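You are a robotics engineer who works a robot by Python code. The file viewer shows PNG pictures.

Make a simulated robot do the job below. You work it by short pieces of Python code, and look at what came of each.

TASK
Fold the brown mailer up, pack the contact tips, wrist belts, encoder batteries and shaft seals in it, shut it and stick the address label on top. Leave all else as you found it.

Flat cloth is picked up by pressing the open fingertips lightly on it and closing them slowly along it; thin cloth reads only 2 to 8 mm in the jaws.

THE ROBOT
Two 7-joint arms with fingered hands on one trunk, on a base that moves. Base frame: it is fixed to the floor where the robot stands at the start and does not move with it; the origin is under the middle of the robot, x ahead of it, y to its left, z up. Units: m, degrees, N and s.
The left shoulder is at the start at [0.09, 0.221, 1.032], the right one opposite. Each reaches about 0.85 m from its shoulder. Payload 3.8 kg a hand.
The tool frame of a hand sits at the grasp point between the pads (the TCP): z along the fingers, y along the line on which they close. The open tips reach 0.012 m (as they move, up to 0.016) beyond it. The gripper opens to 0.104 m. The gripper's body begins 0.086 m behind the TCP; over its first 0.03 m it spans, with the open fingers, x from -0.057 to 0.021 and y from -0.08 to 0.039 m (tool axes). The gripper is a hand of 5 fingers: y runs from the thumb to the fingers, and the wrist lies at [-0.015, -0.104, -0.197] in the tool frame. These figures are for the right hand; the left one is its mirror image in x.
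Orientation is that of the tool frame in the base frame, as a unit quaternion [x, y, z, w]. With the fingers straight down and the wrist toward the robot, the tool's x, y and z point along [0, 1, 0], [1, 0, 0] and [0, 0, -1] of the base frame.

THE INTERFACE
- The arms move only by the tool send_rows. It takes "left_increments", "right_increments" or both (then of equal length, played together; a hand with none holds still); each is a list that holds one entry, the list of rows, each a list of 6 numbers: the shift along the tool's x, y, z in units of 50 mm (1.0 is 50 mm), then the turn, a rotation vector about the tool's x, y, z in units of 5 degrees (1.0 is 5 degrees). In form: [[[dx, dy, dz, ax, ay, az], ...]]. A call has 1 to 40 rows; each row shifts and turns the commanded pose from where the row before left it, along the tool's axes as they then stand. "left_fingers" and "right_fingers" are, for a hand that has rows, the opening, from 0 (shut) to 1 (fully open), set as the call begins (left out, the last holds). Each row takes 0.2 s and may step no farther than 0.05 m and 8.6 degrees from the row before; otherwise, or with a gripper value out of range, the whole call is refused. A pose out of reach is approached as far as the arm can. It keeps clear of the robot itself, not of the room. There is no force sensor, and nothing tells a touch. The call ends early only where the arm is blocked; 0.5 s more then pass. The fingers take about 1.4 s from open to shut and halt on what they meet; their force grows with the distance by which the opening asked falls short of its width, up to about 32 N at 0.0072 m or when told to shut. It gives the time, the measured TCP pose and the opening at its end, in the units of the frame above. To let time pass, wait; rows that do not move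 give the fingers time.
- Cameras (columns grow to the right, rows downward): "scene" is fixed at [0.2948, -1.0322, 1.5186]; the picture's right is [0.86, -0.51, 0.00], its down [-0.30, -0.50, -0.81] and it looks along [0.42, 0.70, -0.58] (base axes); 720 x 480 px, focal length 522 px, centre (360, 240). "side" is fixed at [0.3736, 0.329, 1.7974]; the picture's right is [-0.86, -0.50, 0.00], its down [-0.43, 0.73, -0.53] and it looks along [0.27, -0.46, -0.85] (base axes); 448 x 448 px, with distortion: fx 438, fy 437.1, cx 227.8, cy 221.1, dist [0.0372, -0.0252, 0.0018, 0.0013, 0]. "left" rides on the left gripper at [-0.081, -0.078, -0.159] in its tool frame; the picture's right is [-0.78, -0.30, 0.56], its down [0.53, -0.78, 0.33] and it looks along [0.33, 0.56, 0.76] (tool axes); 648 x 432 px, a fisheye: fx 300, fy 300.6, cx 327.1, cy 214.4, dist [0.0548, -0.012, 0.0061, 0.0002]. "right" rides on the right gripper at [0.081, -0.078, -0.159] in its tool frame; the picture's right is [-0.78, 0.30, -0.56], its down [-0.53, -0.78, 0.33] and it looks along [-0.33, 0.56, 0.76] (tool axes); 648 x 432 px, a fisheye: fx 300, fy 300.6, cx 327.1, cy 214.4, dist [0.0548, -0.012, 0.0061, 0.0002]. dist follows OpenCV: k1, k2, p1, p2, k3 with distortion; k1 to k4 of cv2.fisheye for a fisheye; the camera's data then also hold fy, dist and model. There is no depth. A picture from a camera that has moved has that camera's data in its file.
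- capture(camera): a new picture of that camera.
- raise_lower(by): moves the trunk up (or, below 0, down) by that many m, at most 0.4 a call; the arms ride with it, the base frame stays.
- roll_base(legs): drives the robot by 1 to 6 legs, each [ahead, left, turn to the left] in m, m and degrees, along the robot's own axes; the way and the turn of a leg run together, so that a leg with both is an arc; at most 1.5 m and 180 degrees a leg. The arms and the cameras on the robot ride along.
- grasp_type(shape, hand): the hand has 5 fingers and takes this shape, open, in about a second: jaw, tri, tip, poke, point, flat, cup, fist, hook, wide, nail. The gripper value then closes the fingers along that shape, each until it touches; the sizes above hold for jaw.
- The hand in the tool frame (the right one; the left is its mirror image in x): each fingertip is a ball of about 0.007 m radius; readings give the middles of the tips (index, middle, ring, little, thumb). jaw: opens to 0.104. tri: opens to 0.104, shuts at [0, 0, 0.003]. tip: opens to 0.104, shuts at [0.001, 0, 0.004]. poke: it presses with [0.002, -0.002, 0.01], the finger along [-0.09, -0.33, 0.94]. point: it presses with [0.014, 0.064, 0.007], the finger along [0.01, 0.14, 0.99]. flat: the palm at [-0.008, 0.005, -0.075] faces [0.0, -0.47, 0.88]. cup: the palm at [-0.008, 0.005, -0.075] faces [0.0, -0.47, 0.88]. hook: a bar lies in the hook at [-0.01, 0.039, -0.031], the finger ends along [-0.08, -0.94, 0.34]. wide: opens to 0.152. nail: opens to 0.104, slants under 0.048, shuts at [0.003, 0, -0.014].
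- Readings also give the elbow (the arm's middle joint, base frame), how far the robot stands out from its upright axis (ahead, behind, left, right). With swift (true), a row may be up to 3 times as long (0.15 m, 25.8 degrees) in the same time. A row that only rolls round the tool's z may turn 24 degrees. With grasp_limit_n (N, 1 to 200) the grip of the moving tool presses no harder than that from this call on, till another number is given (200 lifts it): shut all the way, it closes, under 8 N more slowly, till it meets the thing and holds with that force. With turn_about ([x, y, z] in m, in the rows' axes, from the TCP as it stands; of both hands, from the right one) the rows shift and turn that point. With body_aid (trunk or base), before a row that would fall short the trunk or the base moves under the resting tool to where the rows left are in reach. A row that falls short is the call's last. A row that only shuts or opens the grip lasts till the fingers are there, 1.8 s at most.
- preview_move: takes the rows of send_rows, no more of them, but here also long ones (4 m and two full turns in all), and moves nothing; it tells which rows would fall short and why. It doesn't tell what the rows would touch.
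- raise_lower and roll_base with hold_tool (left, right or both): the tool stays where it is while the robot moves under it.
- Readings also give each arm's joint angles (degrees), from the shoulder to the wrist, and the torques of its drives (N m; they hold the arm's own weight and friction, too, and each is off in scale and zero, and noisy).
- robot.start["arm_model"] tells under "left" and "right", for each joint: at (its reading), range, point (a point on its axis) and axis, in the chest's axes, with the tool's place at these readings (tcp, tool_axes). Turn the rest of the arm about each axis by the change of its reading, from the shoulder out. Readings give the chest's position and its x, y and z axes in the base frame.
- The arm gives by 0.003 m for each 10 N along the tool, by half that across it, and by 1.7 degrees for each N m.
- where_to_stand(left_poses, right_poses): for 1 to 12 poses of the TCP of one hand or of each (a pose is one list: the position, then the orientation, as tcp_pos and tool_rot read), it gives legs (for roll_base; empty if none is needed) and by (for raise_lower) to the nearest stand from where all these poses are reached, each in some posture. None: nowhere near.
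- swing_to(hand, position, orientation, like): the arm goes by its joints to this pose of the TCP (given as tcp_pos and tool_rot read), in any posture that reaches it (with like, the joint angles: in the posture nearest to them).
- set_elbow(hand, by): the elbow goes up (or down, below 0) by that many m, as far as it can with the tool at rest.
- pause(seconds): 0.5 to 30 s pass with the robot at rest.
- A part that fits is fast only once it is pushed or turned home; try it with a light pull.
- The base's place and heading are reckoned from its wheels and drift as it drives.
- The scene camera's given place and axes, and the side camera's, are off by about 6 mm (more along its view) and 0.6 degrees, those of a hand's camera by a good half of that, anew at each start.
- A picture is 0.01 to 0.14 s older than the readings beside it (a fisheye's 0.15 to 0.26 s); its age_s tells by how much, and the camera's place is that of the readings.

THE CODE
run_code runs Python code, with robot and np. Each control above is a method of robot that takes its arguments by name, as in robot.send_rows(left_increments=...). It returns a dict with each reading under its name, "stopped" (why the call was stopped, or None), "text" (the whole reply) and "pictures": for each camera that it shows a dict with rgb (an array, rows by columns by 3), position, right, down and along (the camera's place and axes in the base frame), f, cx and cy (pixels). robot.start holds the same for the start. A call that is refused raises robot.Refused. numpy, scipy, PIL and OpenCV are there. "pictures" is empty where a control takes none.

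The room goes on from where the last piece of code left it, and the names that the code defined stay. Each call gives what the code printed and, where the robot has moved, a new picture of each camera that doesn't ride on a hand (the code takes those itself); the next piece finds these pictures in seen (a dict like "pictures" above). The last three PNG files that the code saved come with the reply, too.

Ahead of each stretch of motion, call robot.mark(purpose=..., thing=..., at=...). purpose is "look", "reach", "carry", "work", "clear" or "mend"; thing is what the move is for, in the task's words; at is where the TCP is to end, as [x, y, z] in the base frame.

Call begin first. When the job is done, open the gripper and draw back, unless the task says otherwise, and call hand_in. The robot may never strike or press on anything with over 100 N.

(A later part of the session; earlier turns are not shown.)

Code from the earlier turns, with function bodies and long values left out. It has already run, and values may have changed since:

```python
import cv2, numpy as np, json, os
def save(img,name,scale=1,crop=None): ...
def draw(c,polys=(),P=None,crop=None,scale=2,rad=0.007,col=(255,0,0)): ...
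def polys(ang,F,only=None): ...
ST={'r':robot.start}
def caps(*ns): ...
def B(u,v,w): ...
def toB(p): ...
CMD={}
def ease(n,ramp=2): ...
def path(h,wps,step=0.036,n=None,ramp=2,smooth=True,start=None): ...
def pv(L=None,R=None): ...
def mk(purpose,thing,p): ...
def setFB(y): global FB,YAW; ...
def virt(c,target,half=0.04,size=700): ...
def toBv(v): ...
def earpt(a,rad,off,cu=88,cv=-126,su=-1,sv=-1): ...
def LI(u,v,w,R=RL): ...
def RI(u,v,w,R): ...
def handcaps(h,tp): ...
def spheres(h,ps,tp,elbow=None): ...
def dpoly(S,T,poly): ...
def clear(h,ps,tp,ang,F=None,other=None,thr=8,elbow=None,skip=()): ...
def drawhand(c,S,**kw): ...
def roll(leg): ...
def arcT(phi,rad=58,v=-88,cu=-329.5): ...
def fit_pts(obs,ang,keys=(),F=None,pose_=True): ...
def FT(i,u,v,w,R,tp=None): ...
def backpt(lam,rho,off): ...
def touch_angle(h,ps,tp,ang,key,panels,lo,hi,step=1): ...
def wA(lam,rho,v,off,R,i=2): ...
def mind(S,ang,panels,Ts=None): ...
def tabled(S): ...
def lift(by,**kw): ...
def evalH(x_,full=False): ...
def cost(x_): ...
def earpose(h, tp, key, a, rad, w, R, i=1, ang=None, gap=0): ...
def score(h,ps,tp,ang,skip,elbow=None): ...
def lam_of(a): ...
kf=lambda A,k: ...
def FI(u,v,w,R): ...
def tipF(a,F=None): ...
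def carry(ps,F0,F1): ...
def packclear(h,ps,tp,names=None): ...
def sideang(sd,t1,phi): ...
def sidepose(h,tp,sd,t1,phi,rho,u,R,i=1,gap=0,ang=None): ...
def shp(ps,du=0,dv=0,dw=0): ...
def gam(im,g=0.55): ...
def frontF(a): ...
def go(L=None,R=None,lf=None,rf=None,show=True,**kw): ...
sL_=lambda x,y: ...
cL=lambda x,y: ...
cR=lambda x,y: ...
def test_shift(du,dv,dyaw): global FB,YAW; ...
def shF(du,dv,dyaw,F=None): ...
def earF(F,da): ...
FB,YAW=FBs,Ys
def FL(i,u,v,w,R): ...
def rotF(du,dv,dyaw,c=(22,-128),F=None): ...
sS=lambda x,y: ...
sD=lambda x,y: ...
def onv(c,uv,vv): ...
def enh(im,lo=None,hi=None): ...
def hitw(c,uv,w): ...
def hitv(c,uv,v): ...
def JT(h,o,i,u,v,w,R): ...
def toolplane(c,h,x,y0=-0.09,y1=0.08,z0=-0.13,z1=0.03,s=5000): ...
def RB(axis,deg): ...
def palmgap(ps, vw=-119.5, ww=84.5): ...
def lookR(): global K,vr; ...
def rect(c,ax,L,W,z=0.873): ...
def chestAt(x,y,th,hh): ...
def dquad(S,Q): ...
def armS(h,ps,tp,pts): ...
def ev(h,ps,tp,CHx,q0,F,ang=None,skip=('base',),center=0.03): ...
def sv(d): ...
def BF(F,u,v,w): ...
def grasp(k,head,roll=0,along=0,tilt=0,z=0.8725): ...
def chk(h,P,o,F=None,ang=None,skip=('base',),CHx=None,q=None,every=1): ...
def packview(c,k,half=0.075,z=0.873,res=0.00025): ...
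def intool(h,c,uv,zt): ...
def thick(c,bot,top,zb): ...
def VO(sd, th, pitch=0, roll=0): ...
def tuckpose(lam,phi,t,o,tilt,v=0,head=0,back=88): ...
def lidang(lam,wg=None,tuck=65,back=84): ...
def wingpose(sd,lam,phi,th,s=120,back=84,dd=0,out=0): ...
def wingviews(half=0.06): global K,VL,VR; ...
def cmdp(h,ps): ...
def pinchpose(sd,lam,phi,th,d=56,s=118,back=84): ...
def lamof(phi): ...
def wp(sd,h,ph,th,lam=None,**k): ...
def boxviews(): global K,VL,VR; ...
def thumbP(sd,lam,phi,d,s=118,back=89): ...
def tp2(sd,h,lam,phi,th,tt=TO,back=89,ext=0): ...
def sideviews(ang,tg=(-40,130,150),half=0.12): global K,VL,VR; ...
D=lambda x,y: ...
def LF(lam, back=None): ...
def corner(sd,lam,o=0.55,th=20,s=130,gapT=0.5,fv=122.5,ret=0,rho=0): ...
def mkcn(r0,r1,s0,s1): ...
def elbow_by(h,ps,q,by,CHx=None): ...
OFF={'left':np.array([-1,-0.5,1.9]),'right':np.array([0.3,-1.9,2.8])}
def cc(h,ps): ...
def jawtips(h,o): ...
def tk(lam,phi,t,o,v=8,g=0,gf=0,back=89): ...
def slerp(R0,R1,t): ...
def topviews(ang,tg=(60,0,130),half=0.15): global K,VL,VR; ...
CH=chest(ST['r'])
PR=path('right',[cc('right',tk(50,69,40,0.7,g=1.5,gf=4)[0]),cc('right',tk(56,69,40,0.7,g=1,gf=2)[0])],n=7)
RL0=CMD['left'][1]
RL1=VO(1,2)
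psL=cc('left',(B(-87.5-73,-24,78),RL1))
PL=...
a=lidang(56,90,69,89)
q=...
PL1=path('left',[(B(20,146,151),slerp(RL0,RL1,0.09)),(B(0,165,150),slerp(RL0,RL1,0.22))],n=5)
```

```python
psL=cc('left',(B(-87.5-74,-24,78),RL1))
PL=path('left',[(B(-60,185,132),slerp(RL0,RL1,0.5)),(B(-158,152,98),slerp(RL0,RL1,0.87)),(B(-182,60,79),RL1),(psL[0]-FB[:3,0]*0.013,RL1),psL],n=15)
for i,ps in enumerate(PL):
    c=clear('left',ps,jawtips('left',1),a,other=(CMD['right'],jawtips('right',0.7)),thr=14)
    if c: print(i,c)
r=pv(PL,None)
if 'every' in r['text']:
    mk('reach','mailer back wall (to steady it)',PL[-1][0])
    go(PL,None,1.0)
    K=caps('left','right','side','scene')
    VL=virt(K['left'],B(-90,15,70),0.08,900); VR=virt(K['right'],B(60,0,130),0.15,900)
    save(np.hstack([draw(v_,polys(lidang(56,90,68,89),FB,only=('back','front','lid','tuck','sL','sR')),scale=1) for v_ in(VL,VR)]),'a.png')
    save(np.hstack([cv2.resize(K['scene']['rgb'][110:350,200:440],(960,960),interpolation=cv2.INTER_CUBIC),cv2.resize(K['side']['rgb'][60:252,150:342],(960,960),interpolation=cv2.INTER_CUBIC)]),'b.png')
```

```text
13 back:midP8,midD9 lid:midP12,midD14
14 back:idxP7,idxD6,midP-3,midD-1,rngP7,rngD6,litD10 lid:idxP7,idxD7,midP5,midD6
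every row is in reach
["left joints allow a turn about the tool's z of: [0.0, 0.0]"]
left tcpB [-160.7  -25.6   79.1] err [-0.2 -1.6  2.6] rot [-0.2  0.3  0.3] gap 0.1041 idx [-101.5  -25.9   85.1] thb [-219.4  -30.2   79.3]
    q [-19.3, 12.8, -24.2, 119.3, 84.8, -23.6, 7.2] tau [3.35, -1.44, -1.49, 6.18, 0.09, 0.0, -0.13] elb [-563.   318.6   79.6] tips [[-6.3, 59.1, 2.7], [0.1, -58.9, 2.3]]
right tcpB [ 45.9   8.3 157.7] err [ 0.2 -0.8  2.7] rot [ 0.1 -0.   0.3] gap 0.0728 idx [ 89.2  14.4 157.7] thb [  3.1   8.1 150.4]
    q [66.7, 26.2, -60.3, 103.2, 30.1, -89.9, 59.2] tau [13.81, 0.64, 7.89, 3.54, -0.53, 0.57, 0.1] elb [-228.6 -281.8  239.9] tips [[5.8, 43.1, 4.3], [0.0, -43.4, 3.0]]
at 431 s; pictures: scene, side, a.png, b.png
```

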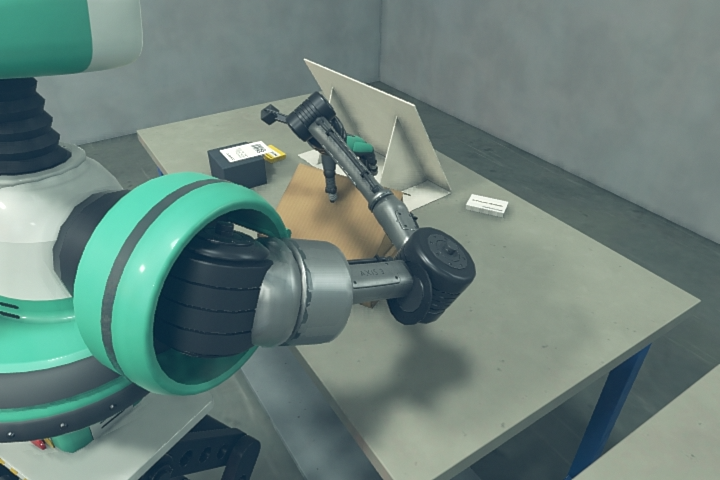

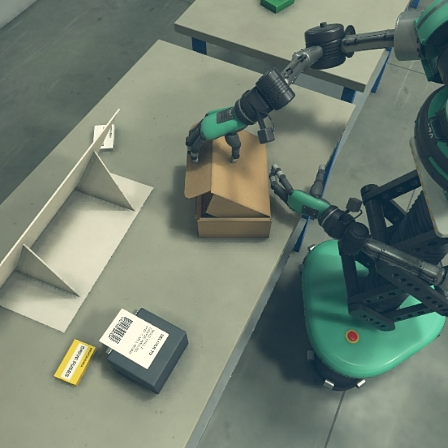

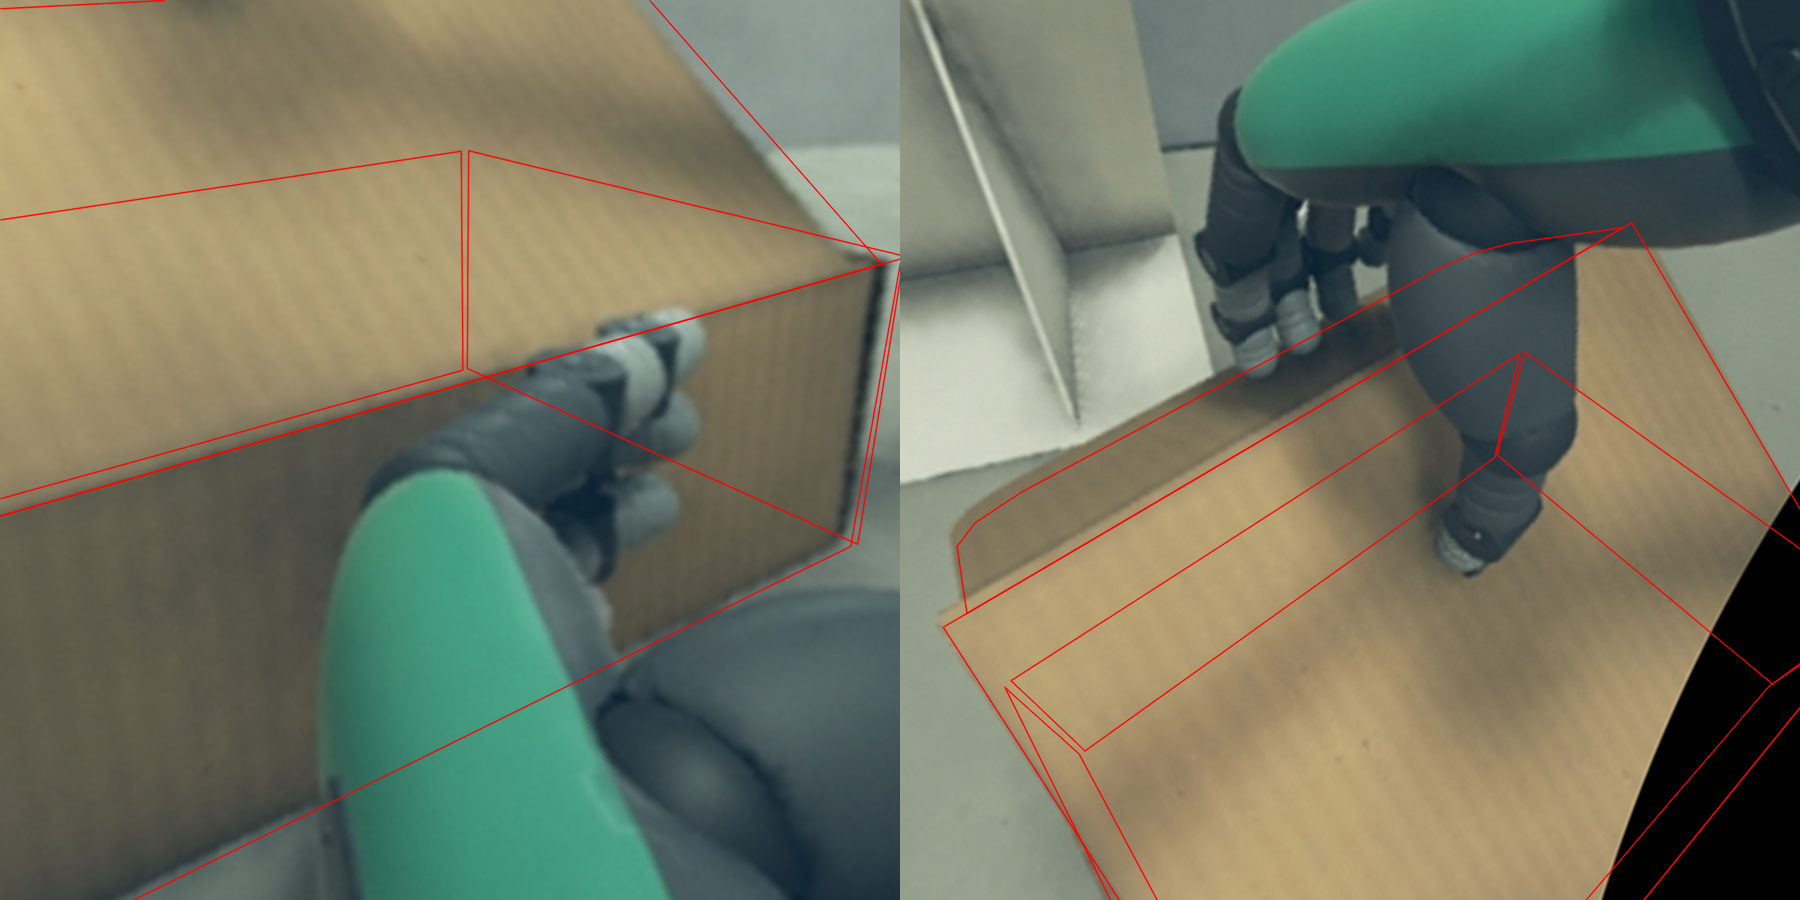

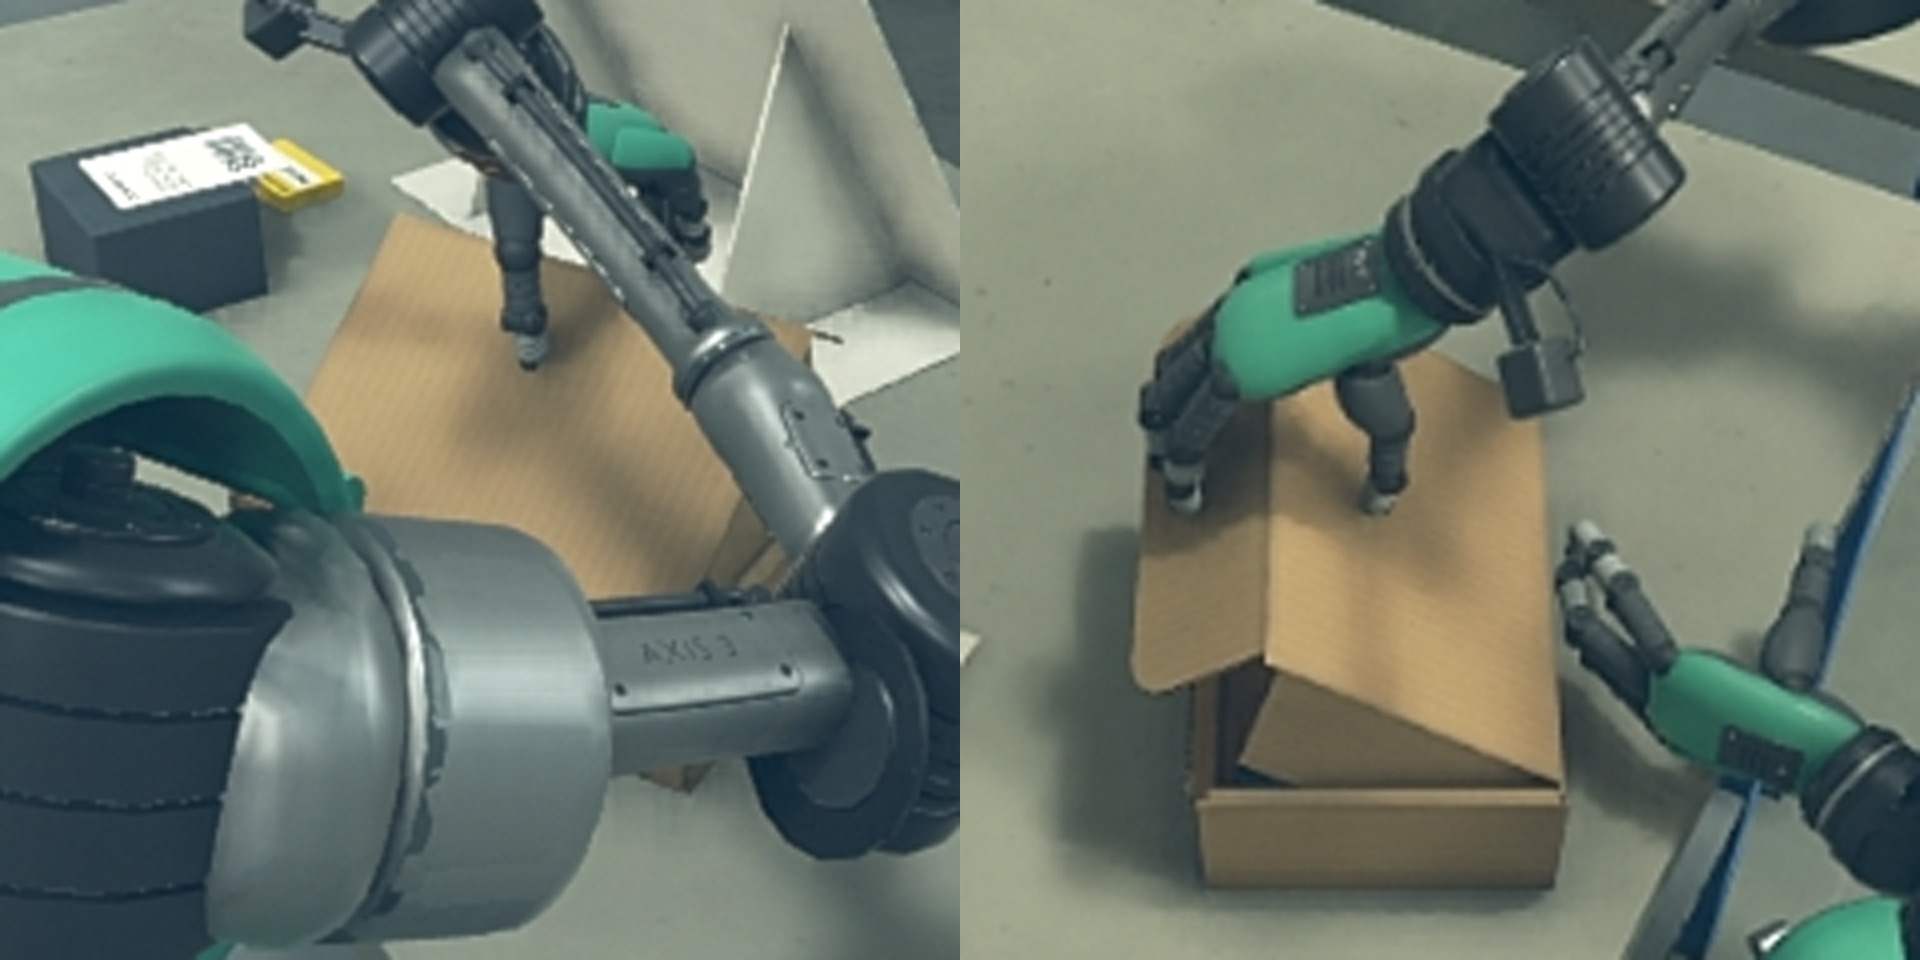

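```python
OFF['right']=np.array([0.2,-0.8,2.7])
ts=ease(9)
PR=[cc('right',tk(56+4*t,68+(103-68)*t,41-1*t,0.7,g=0,gf=2*max(0,1-4*t))[0]) for t in ts]
print([toB(p[0]).tolist() for p in PR])
mk('work','mailer tuck flap',PR[-1][0])
go(None,PR)
def tviews(ang):
    global K,VL,VR
    K=caps('left','right','side','scene')
    VL=virt(K['left'],B(20,60,110),0.15,900); VR=virt(K['right'],B(60,0,110),0.15,900)
    save(np.hstack([draw(v_,polys(ang,FB,only=('back','front','lid','tuck','sL','sR')),scale=1) for v_ in(VL,VR)]),'a.png')
    VS=virt(K['side'],B(60,90,100),0.075,900)
    save(np.hstack([enh(VS['rgb']) if False else VS['rgb'],draw(VS,polys(ang,FB,only=('front','lid','tuck','sL','rL')),scale=1)]),'c.png')
    save(np.hstack([cv2.resize(K['scene']['rgb'][110:350,200:440],(960,960),interpolation=cv2.INTER_CUBIC),cv2.resize(K['side']['rgb'][60:252,150:342],(960,960),interpolation=cv2.INTER_CUBIC)]),'b.png')
tviews(lidang(60,90,103,89))
```

```text
[[46.5, 8.8, 153.7], [45.5, 8.8, 150.9], [43.7, 8.8, 146.9], [42.2, 8.8, 143.5], [40.4, 8.8, 140.1], [38.4, 8.8, 136.9], [36.1, 8.8, 133.8], [34.4, 8.8, 131.8], [33.5, 8.8, 130.8]]
["right joints allow a turn about the tool's z of: [110.0, -130.0]"]
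left tcpB [-160.9  -25.5   79.1] err [-0.4 -1.5  2.6] rot [0.1 0.2 0.3] gap 0.104 idx [-101.7  -25.8   85.2] thb [-219.6  -30.1   79.2]
    q [-19.5, 12.7, -24.2, 119.4, 84.6, -23.5, 7.3] tau [3.83, -0.85, -1.71, 6.29, 0.15, 0.21, -0.11] elb [-567.3  316.6   81.1] tips [[-6.3, 59.1, 2.7], [0.1, -58.9, 2.3]]
right tcpB [ 34.7   8.3 135.9] err [ 1.2 -0.5  5.1] rot [ 0.3 -0.2  0.5] gap 0.072 idx [ 79.7  14.7 129.7] thb [ -7.5   7.7 135.3]
    q [65.9, 24.3, -59.1, 98.7, 36.1, -92.2, 56.6] tau [11.86, 0.33, 6.4, 4.01, 0.42, -0.12, 0.05] elb [-227.3 -274.8  234.4] tips [[5.9, 45.3, 3.9], [-0.2, -42.2, 2.8]]
at 433 s; pictures: scene, side, a.png, c.png, b.png
```

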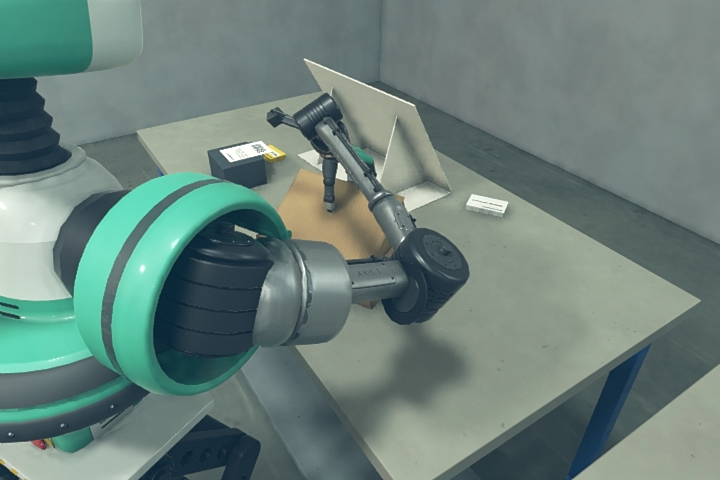

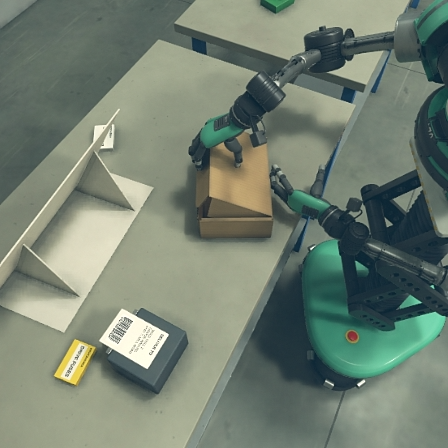

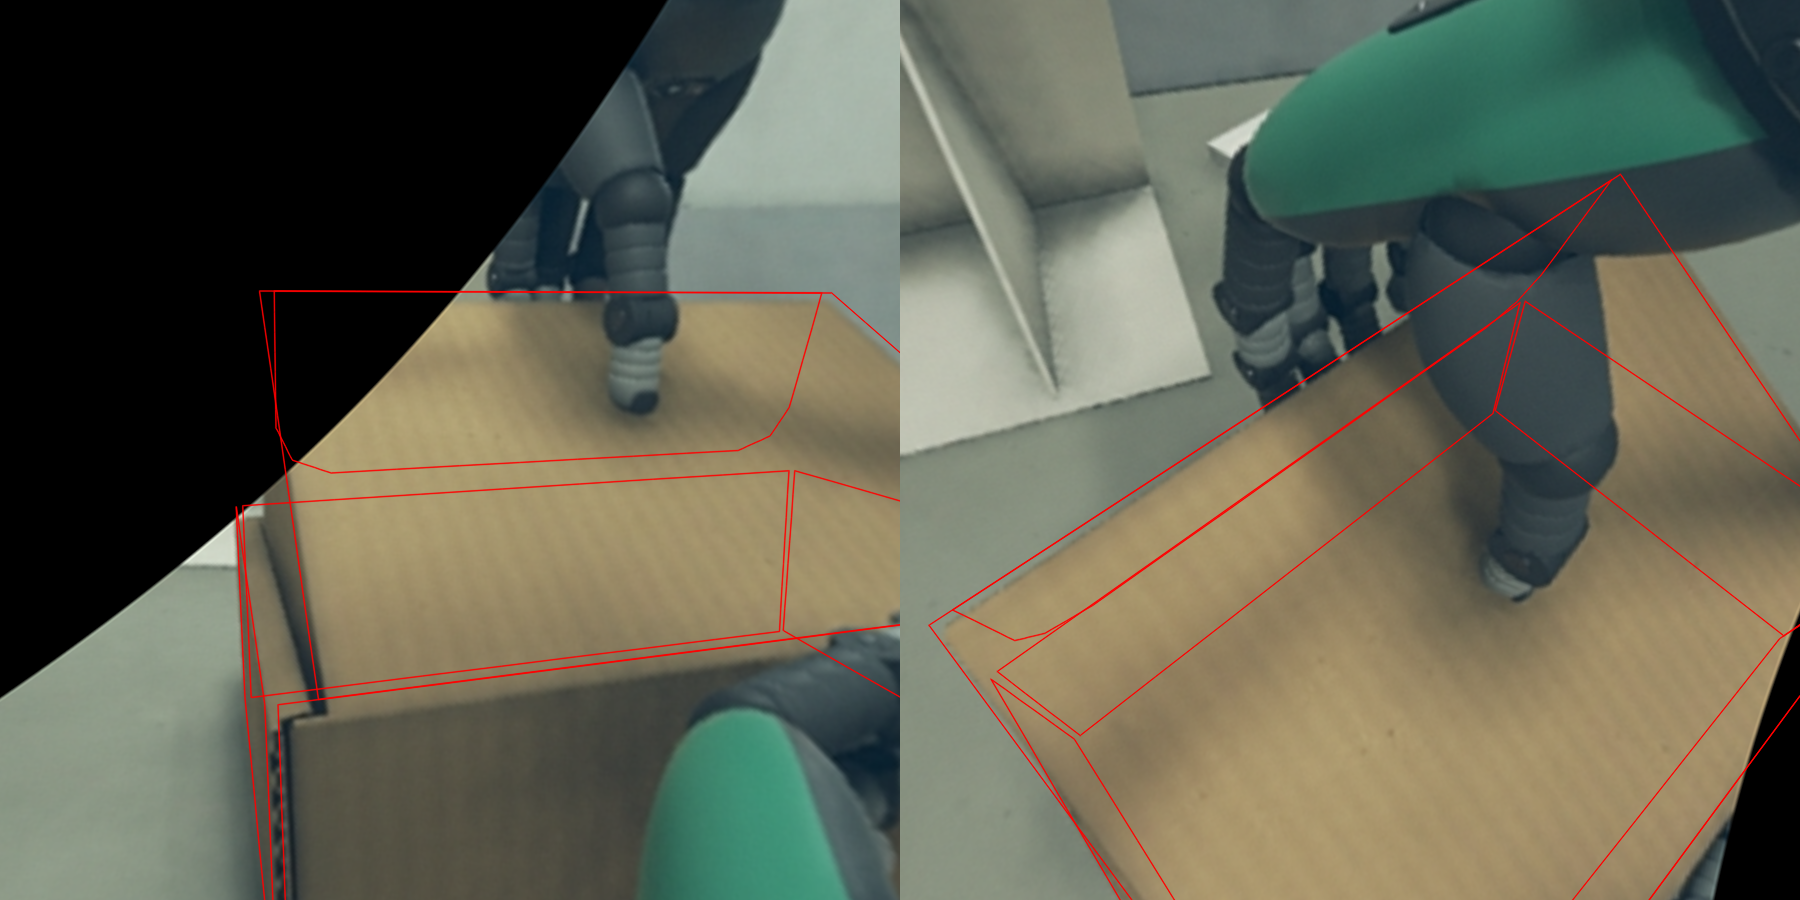

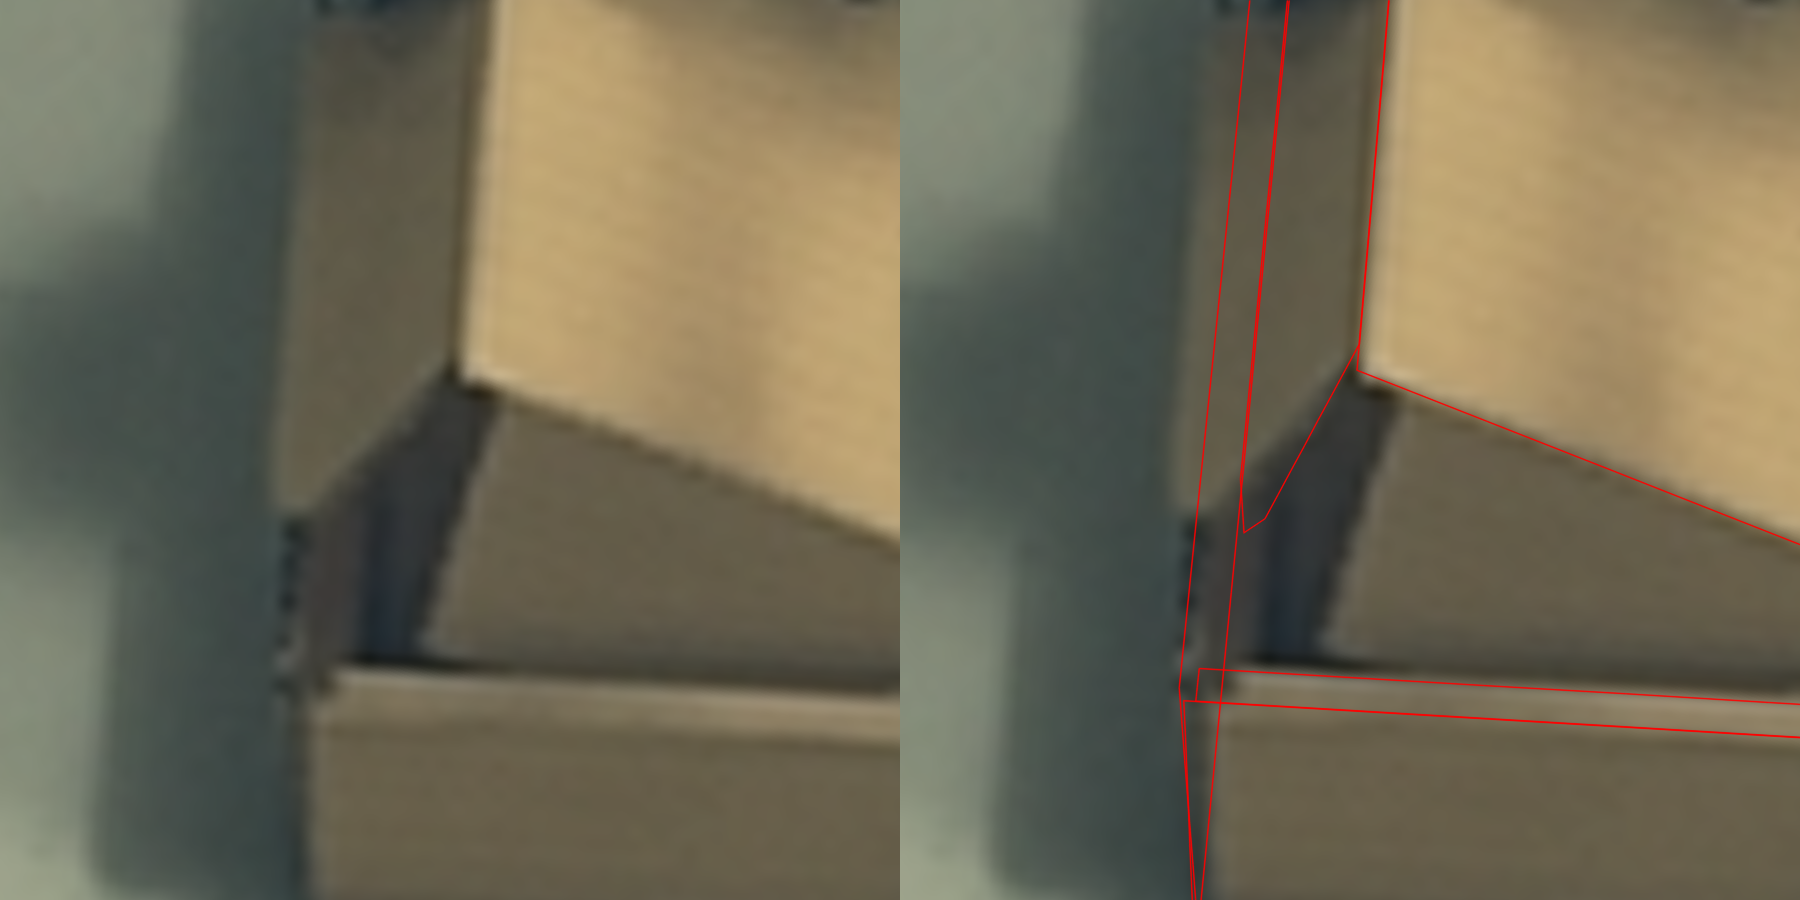

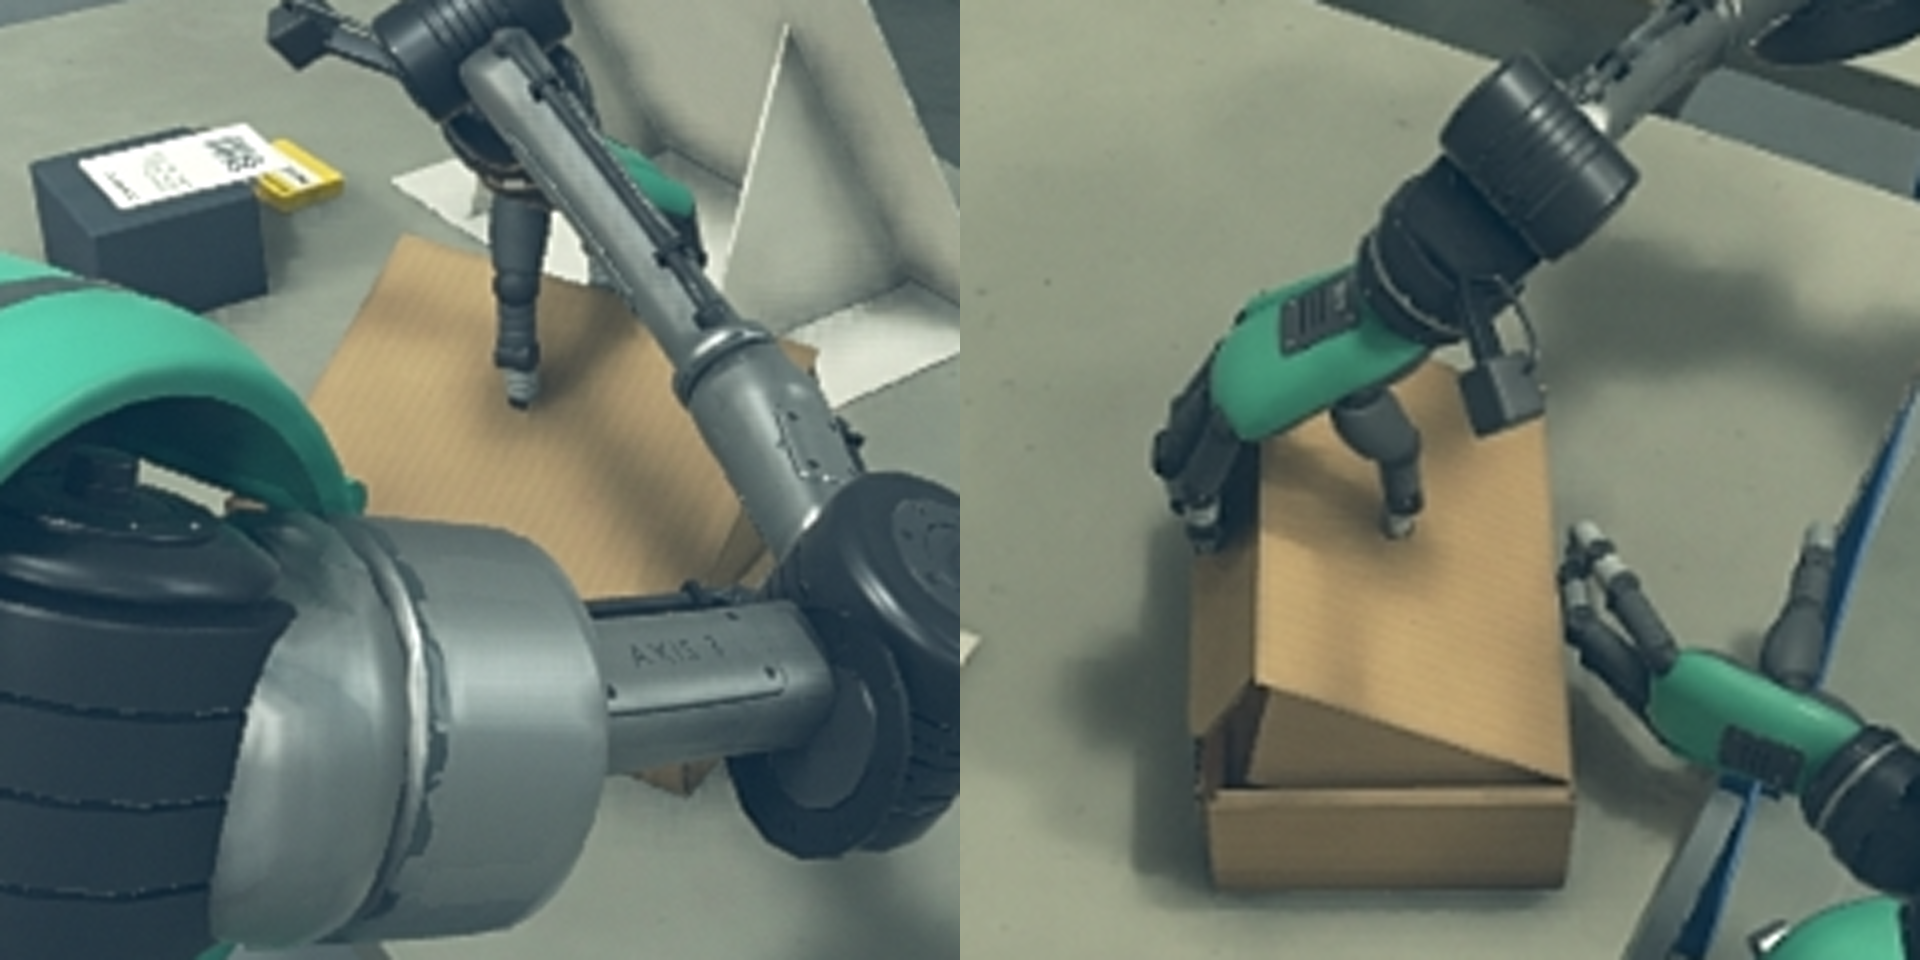

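```python
p_=B(-4,0,0); setFB([p_[0],p_[1],YAW])
dl=FB[:3,:3]@np.array([-np.sin(np.radians(63)),0,-np.cos(np.radians(63))])
PR=path('right',[(CMD['right'][0]+dl*0.006,CMD['right'][1])],n=3)
mk('work','mailer tuck flap',PR[-1][0])
go(None,PR)
a=lidang(61,90,100,89); a['front']=87; tviews(a)
```

```text
["right joints allow a turn about the tool's z of: [110.0, -140.0]"]
left tcpB [-157.1  -25.6   79.1] err [-0.6 -1.6  2.6] rot [0.1 0.2 0.3] gap 0.1034 idx [-97.9 -25.9  85.2] thb [-215.9  -30.2   79.2]
    q [-19.5, 12.7, -24.2, 119.4, 84.6, -23.5, 7.2] tau [4.4, -1.45, -1.13, 6.07, 0.05, 0.33, -0.09] elb [-563.3  316.6   81.1] tips [[-6.3, 59.1, 2.7], [0.1, -58.9, 2.3]]
right tcpB [ 34.6   7.8 133. ] err [ 2.4 -1.   4.9] rot [ 0.4 -0.4  0.4] gap 0.0724 idx [ 79.6  14.1 127. ] thb [ -7.7   7.4 132.2]
    q [65.3, 24.8, -59.3, 99.9, 35.7, -92.4, 57.2] tau [11.74, 0.03, 6.49, 3.74, 0.4, -0.17, 0.03] elb [-223.8 -276.7  232.1] tips [[5.9, 45.3, 3.9], [-0.2, -42.2, 2.8]]
at 434 s; pictures: scene, side, a.png, c.png, b.png
```

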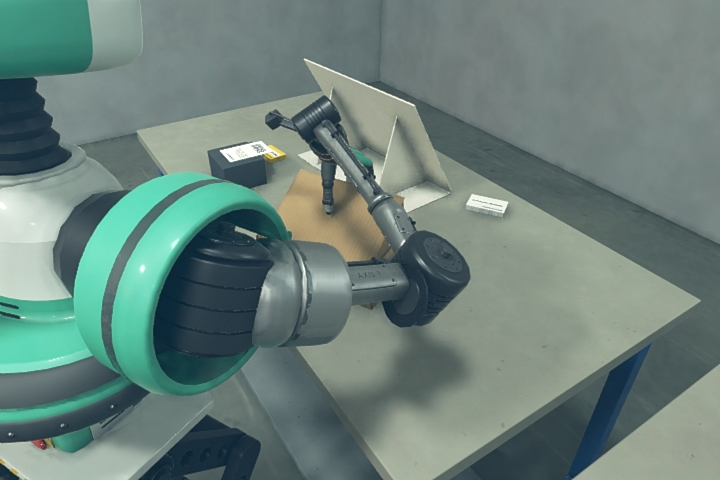

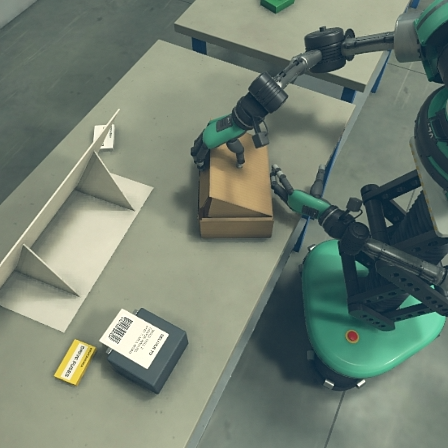

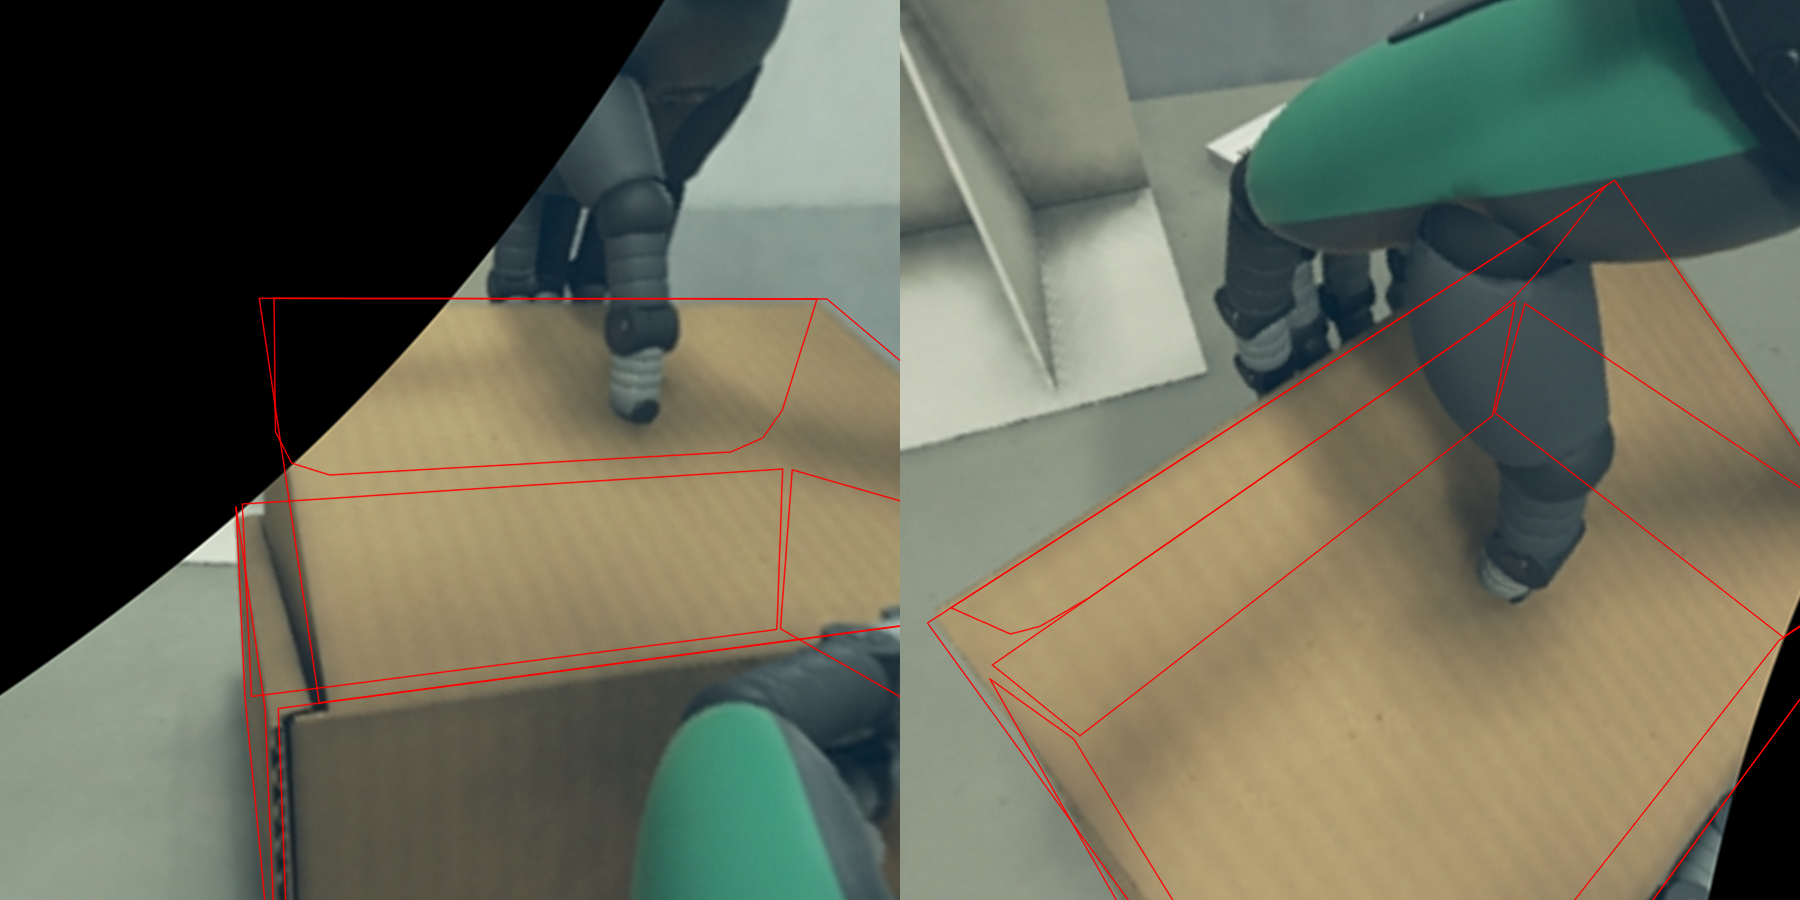

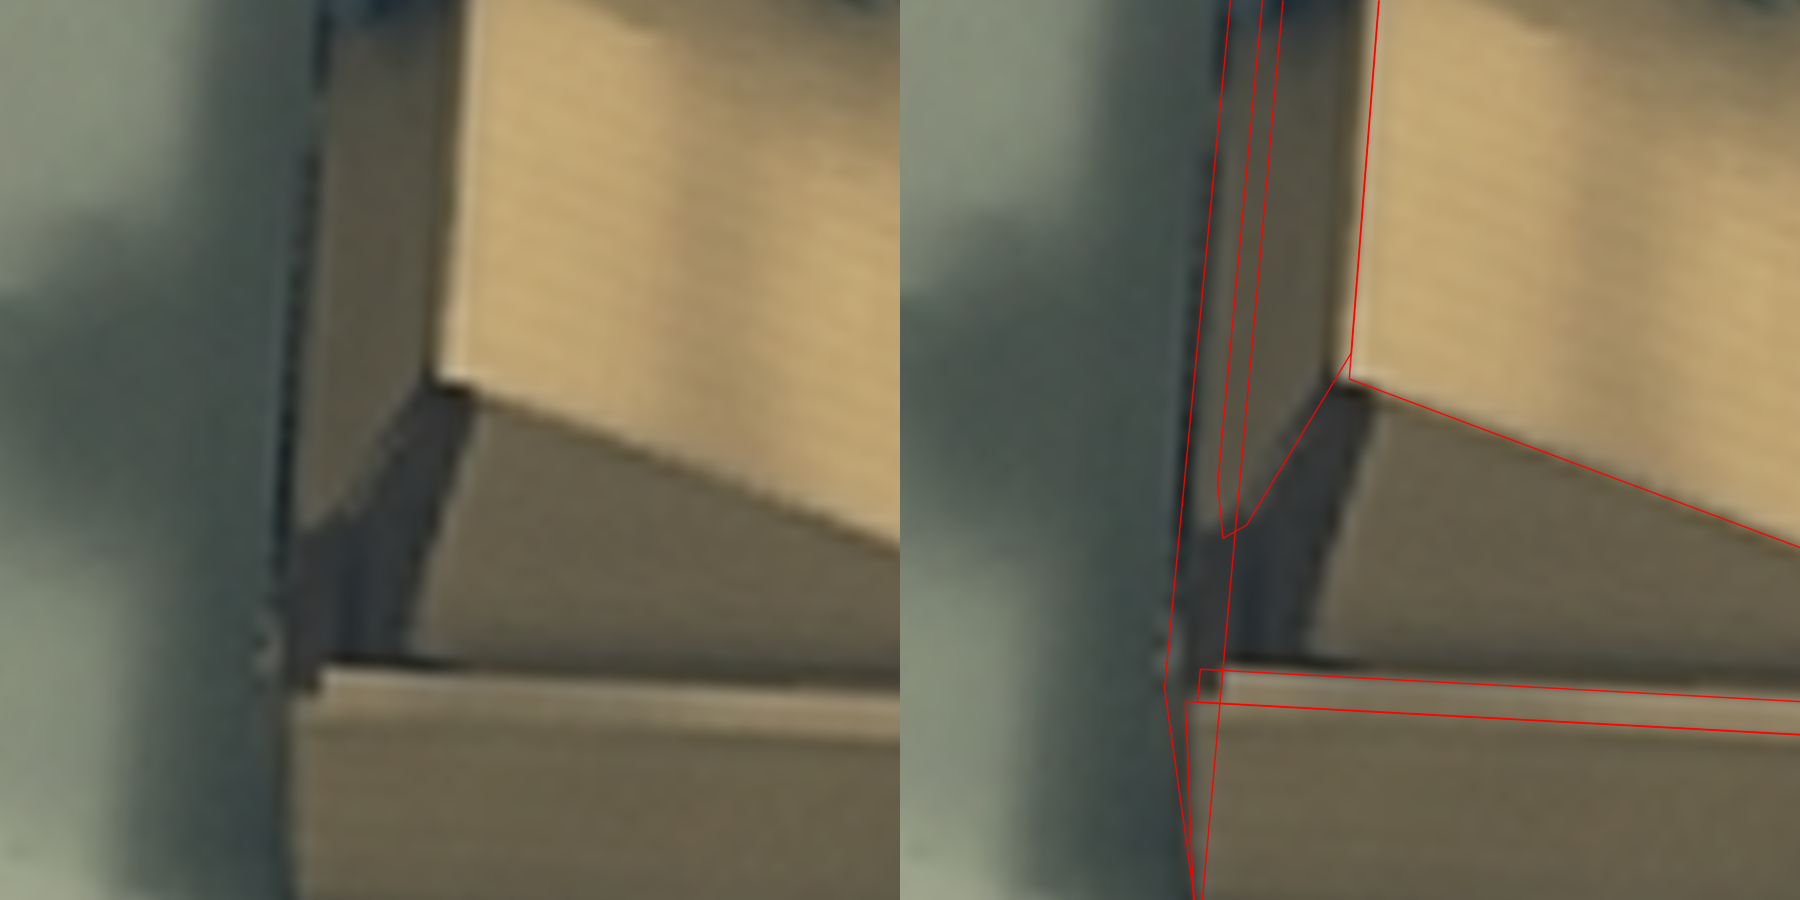

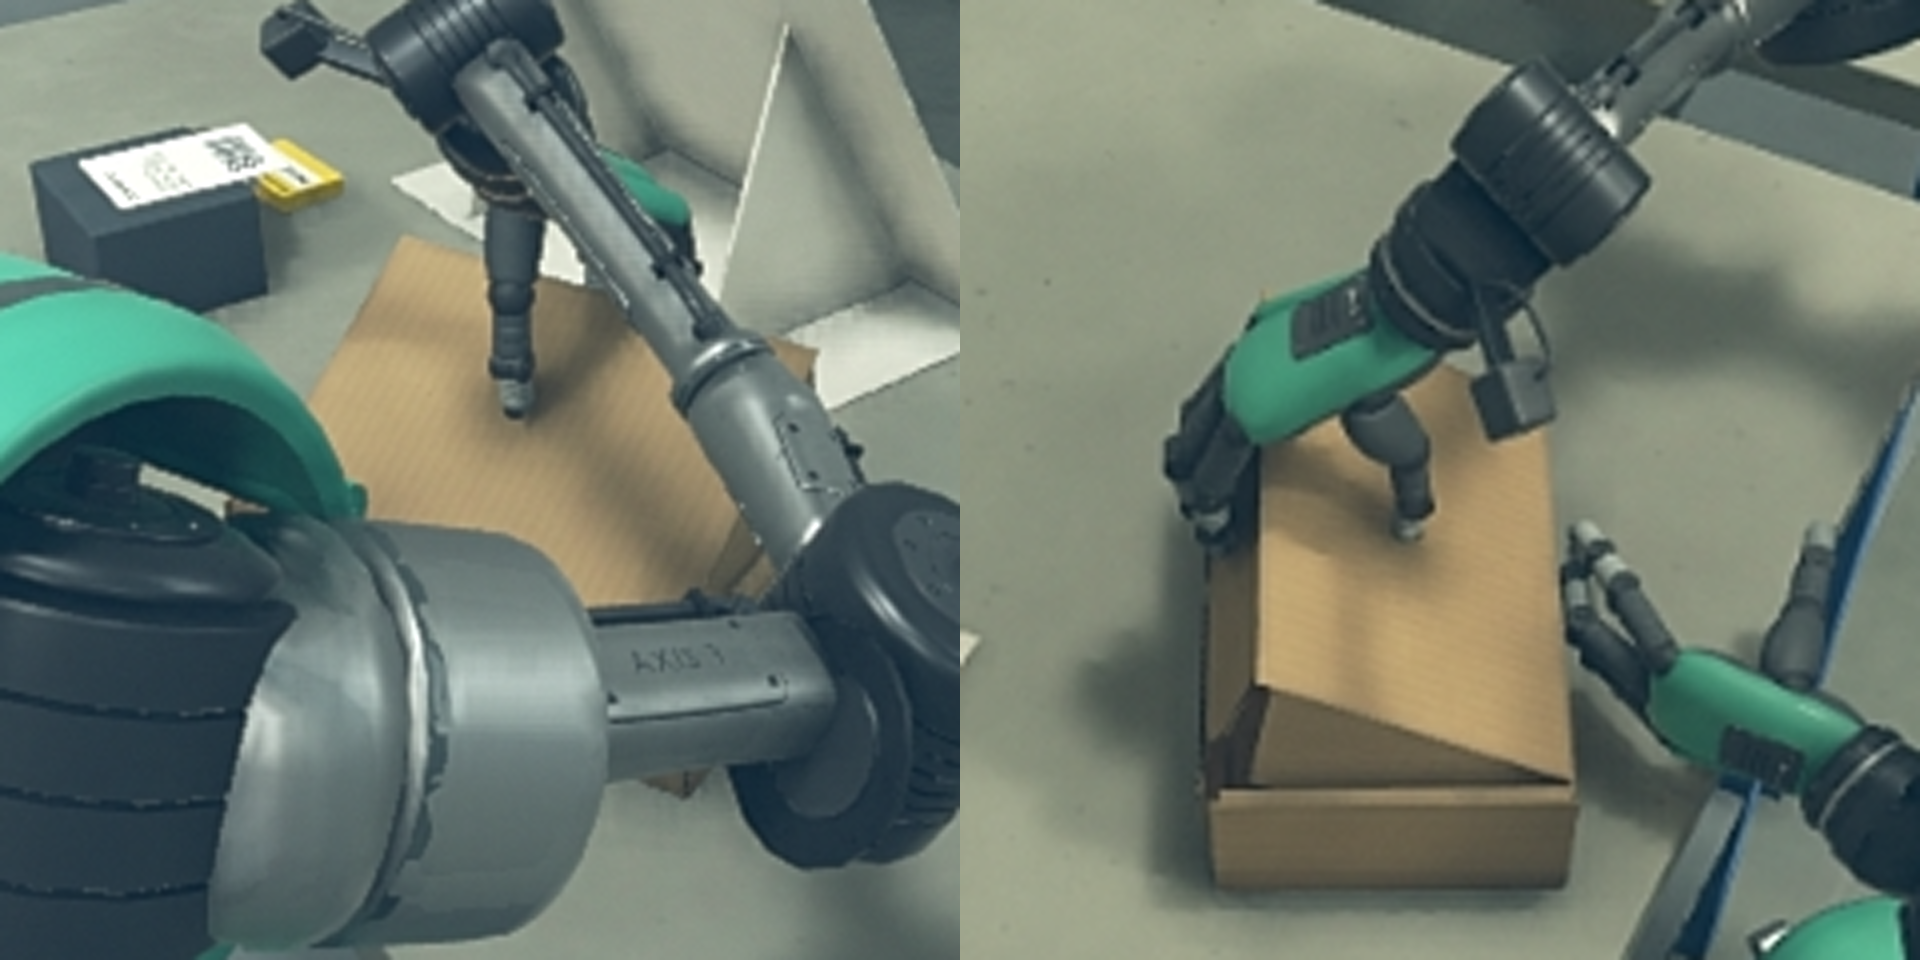

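```python
H=B(-87.5,0,80); p0,R0=CMD['right']
PR=[]
for t in ease(7):
    Rr=RB(1,10*t); PR.append((H+Rr@(p0+dl*0.0018*min(1,t/0.25)-H),Rr@R0))
print([toB(p[0]).tolist() for p in PR])
mk('work','mailer tuck flap',PR[-1][0])
go(None,PR)
a=lidang(71,90,98,89); a['front']=87; tviews(a)
```

```text
[[32.3, 8.8, 126.5], [32.5, 8.8, 123.3], [33.6, 8.8, 118.9], [34.9, 8.8, 114.6], [36.0, 8.8, 110.4], [36.7, 8.8, 107.5], [37.0, 8.8, 106.0]]
["right joints allow a turn about the tool's z of: [90.0, -110.0]"]
left tcpB [-157.3  -25.7   79.1] err [-0.8 -1.7  2.6] rot [-0.   0.5  0.5] gap 0.1037 idx [-98.1 -25.8  84.8] thb [-216.1  -30.5   79.6]
    q [-19.5, 12.7, -24.2, 119.4, 84.6, -23.5, 7.3] tau [4.46, -1.04, -1.2, 6.12, 0.16, 0.67, -0.13] elb [-563.3  316.6   81.1] tips [[-6.3, 59.1, 2.7], [0.1, -58.9, 2.3]]
right tcpB [ 38.7   6.7 109.6] err [ 1.7 -2.1  3.6] rot [ 0.3 -0.1  0.5] gap 0.0722 idx [81.9 13.1 95.6] thb [ -3.1   6.2 116.4]
    q [66.8, 21.1, -59.1, 89.2, 43.2, -93.4, 52.5] tau [12.36, 0.25, 6.23, 4.53, 0.52, -0.43, 0.06] elb [-212.1 -260.3  236.5] tips [[5.9, 45.3, 3.9], [-0.2, -42.2, 2.8]]
at 436 s; pictures: scene, side, a.png, c.png, b.png
```

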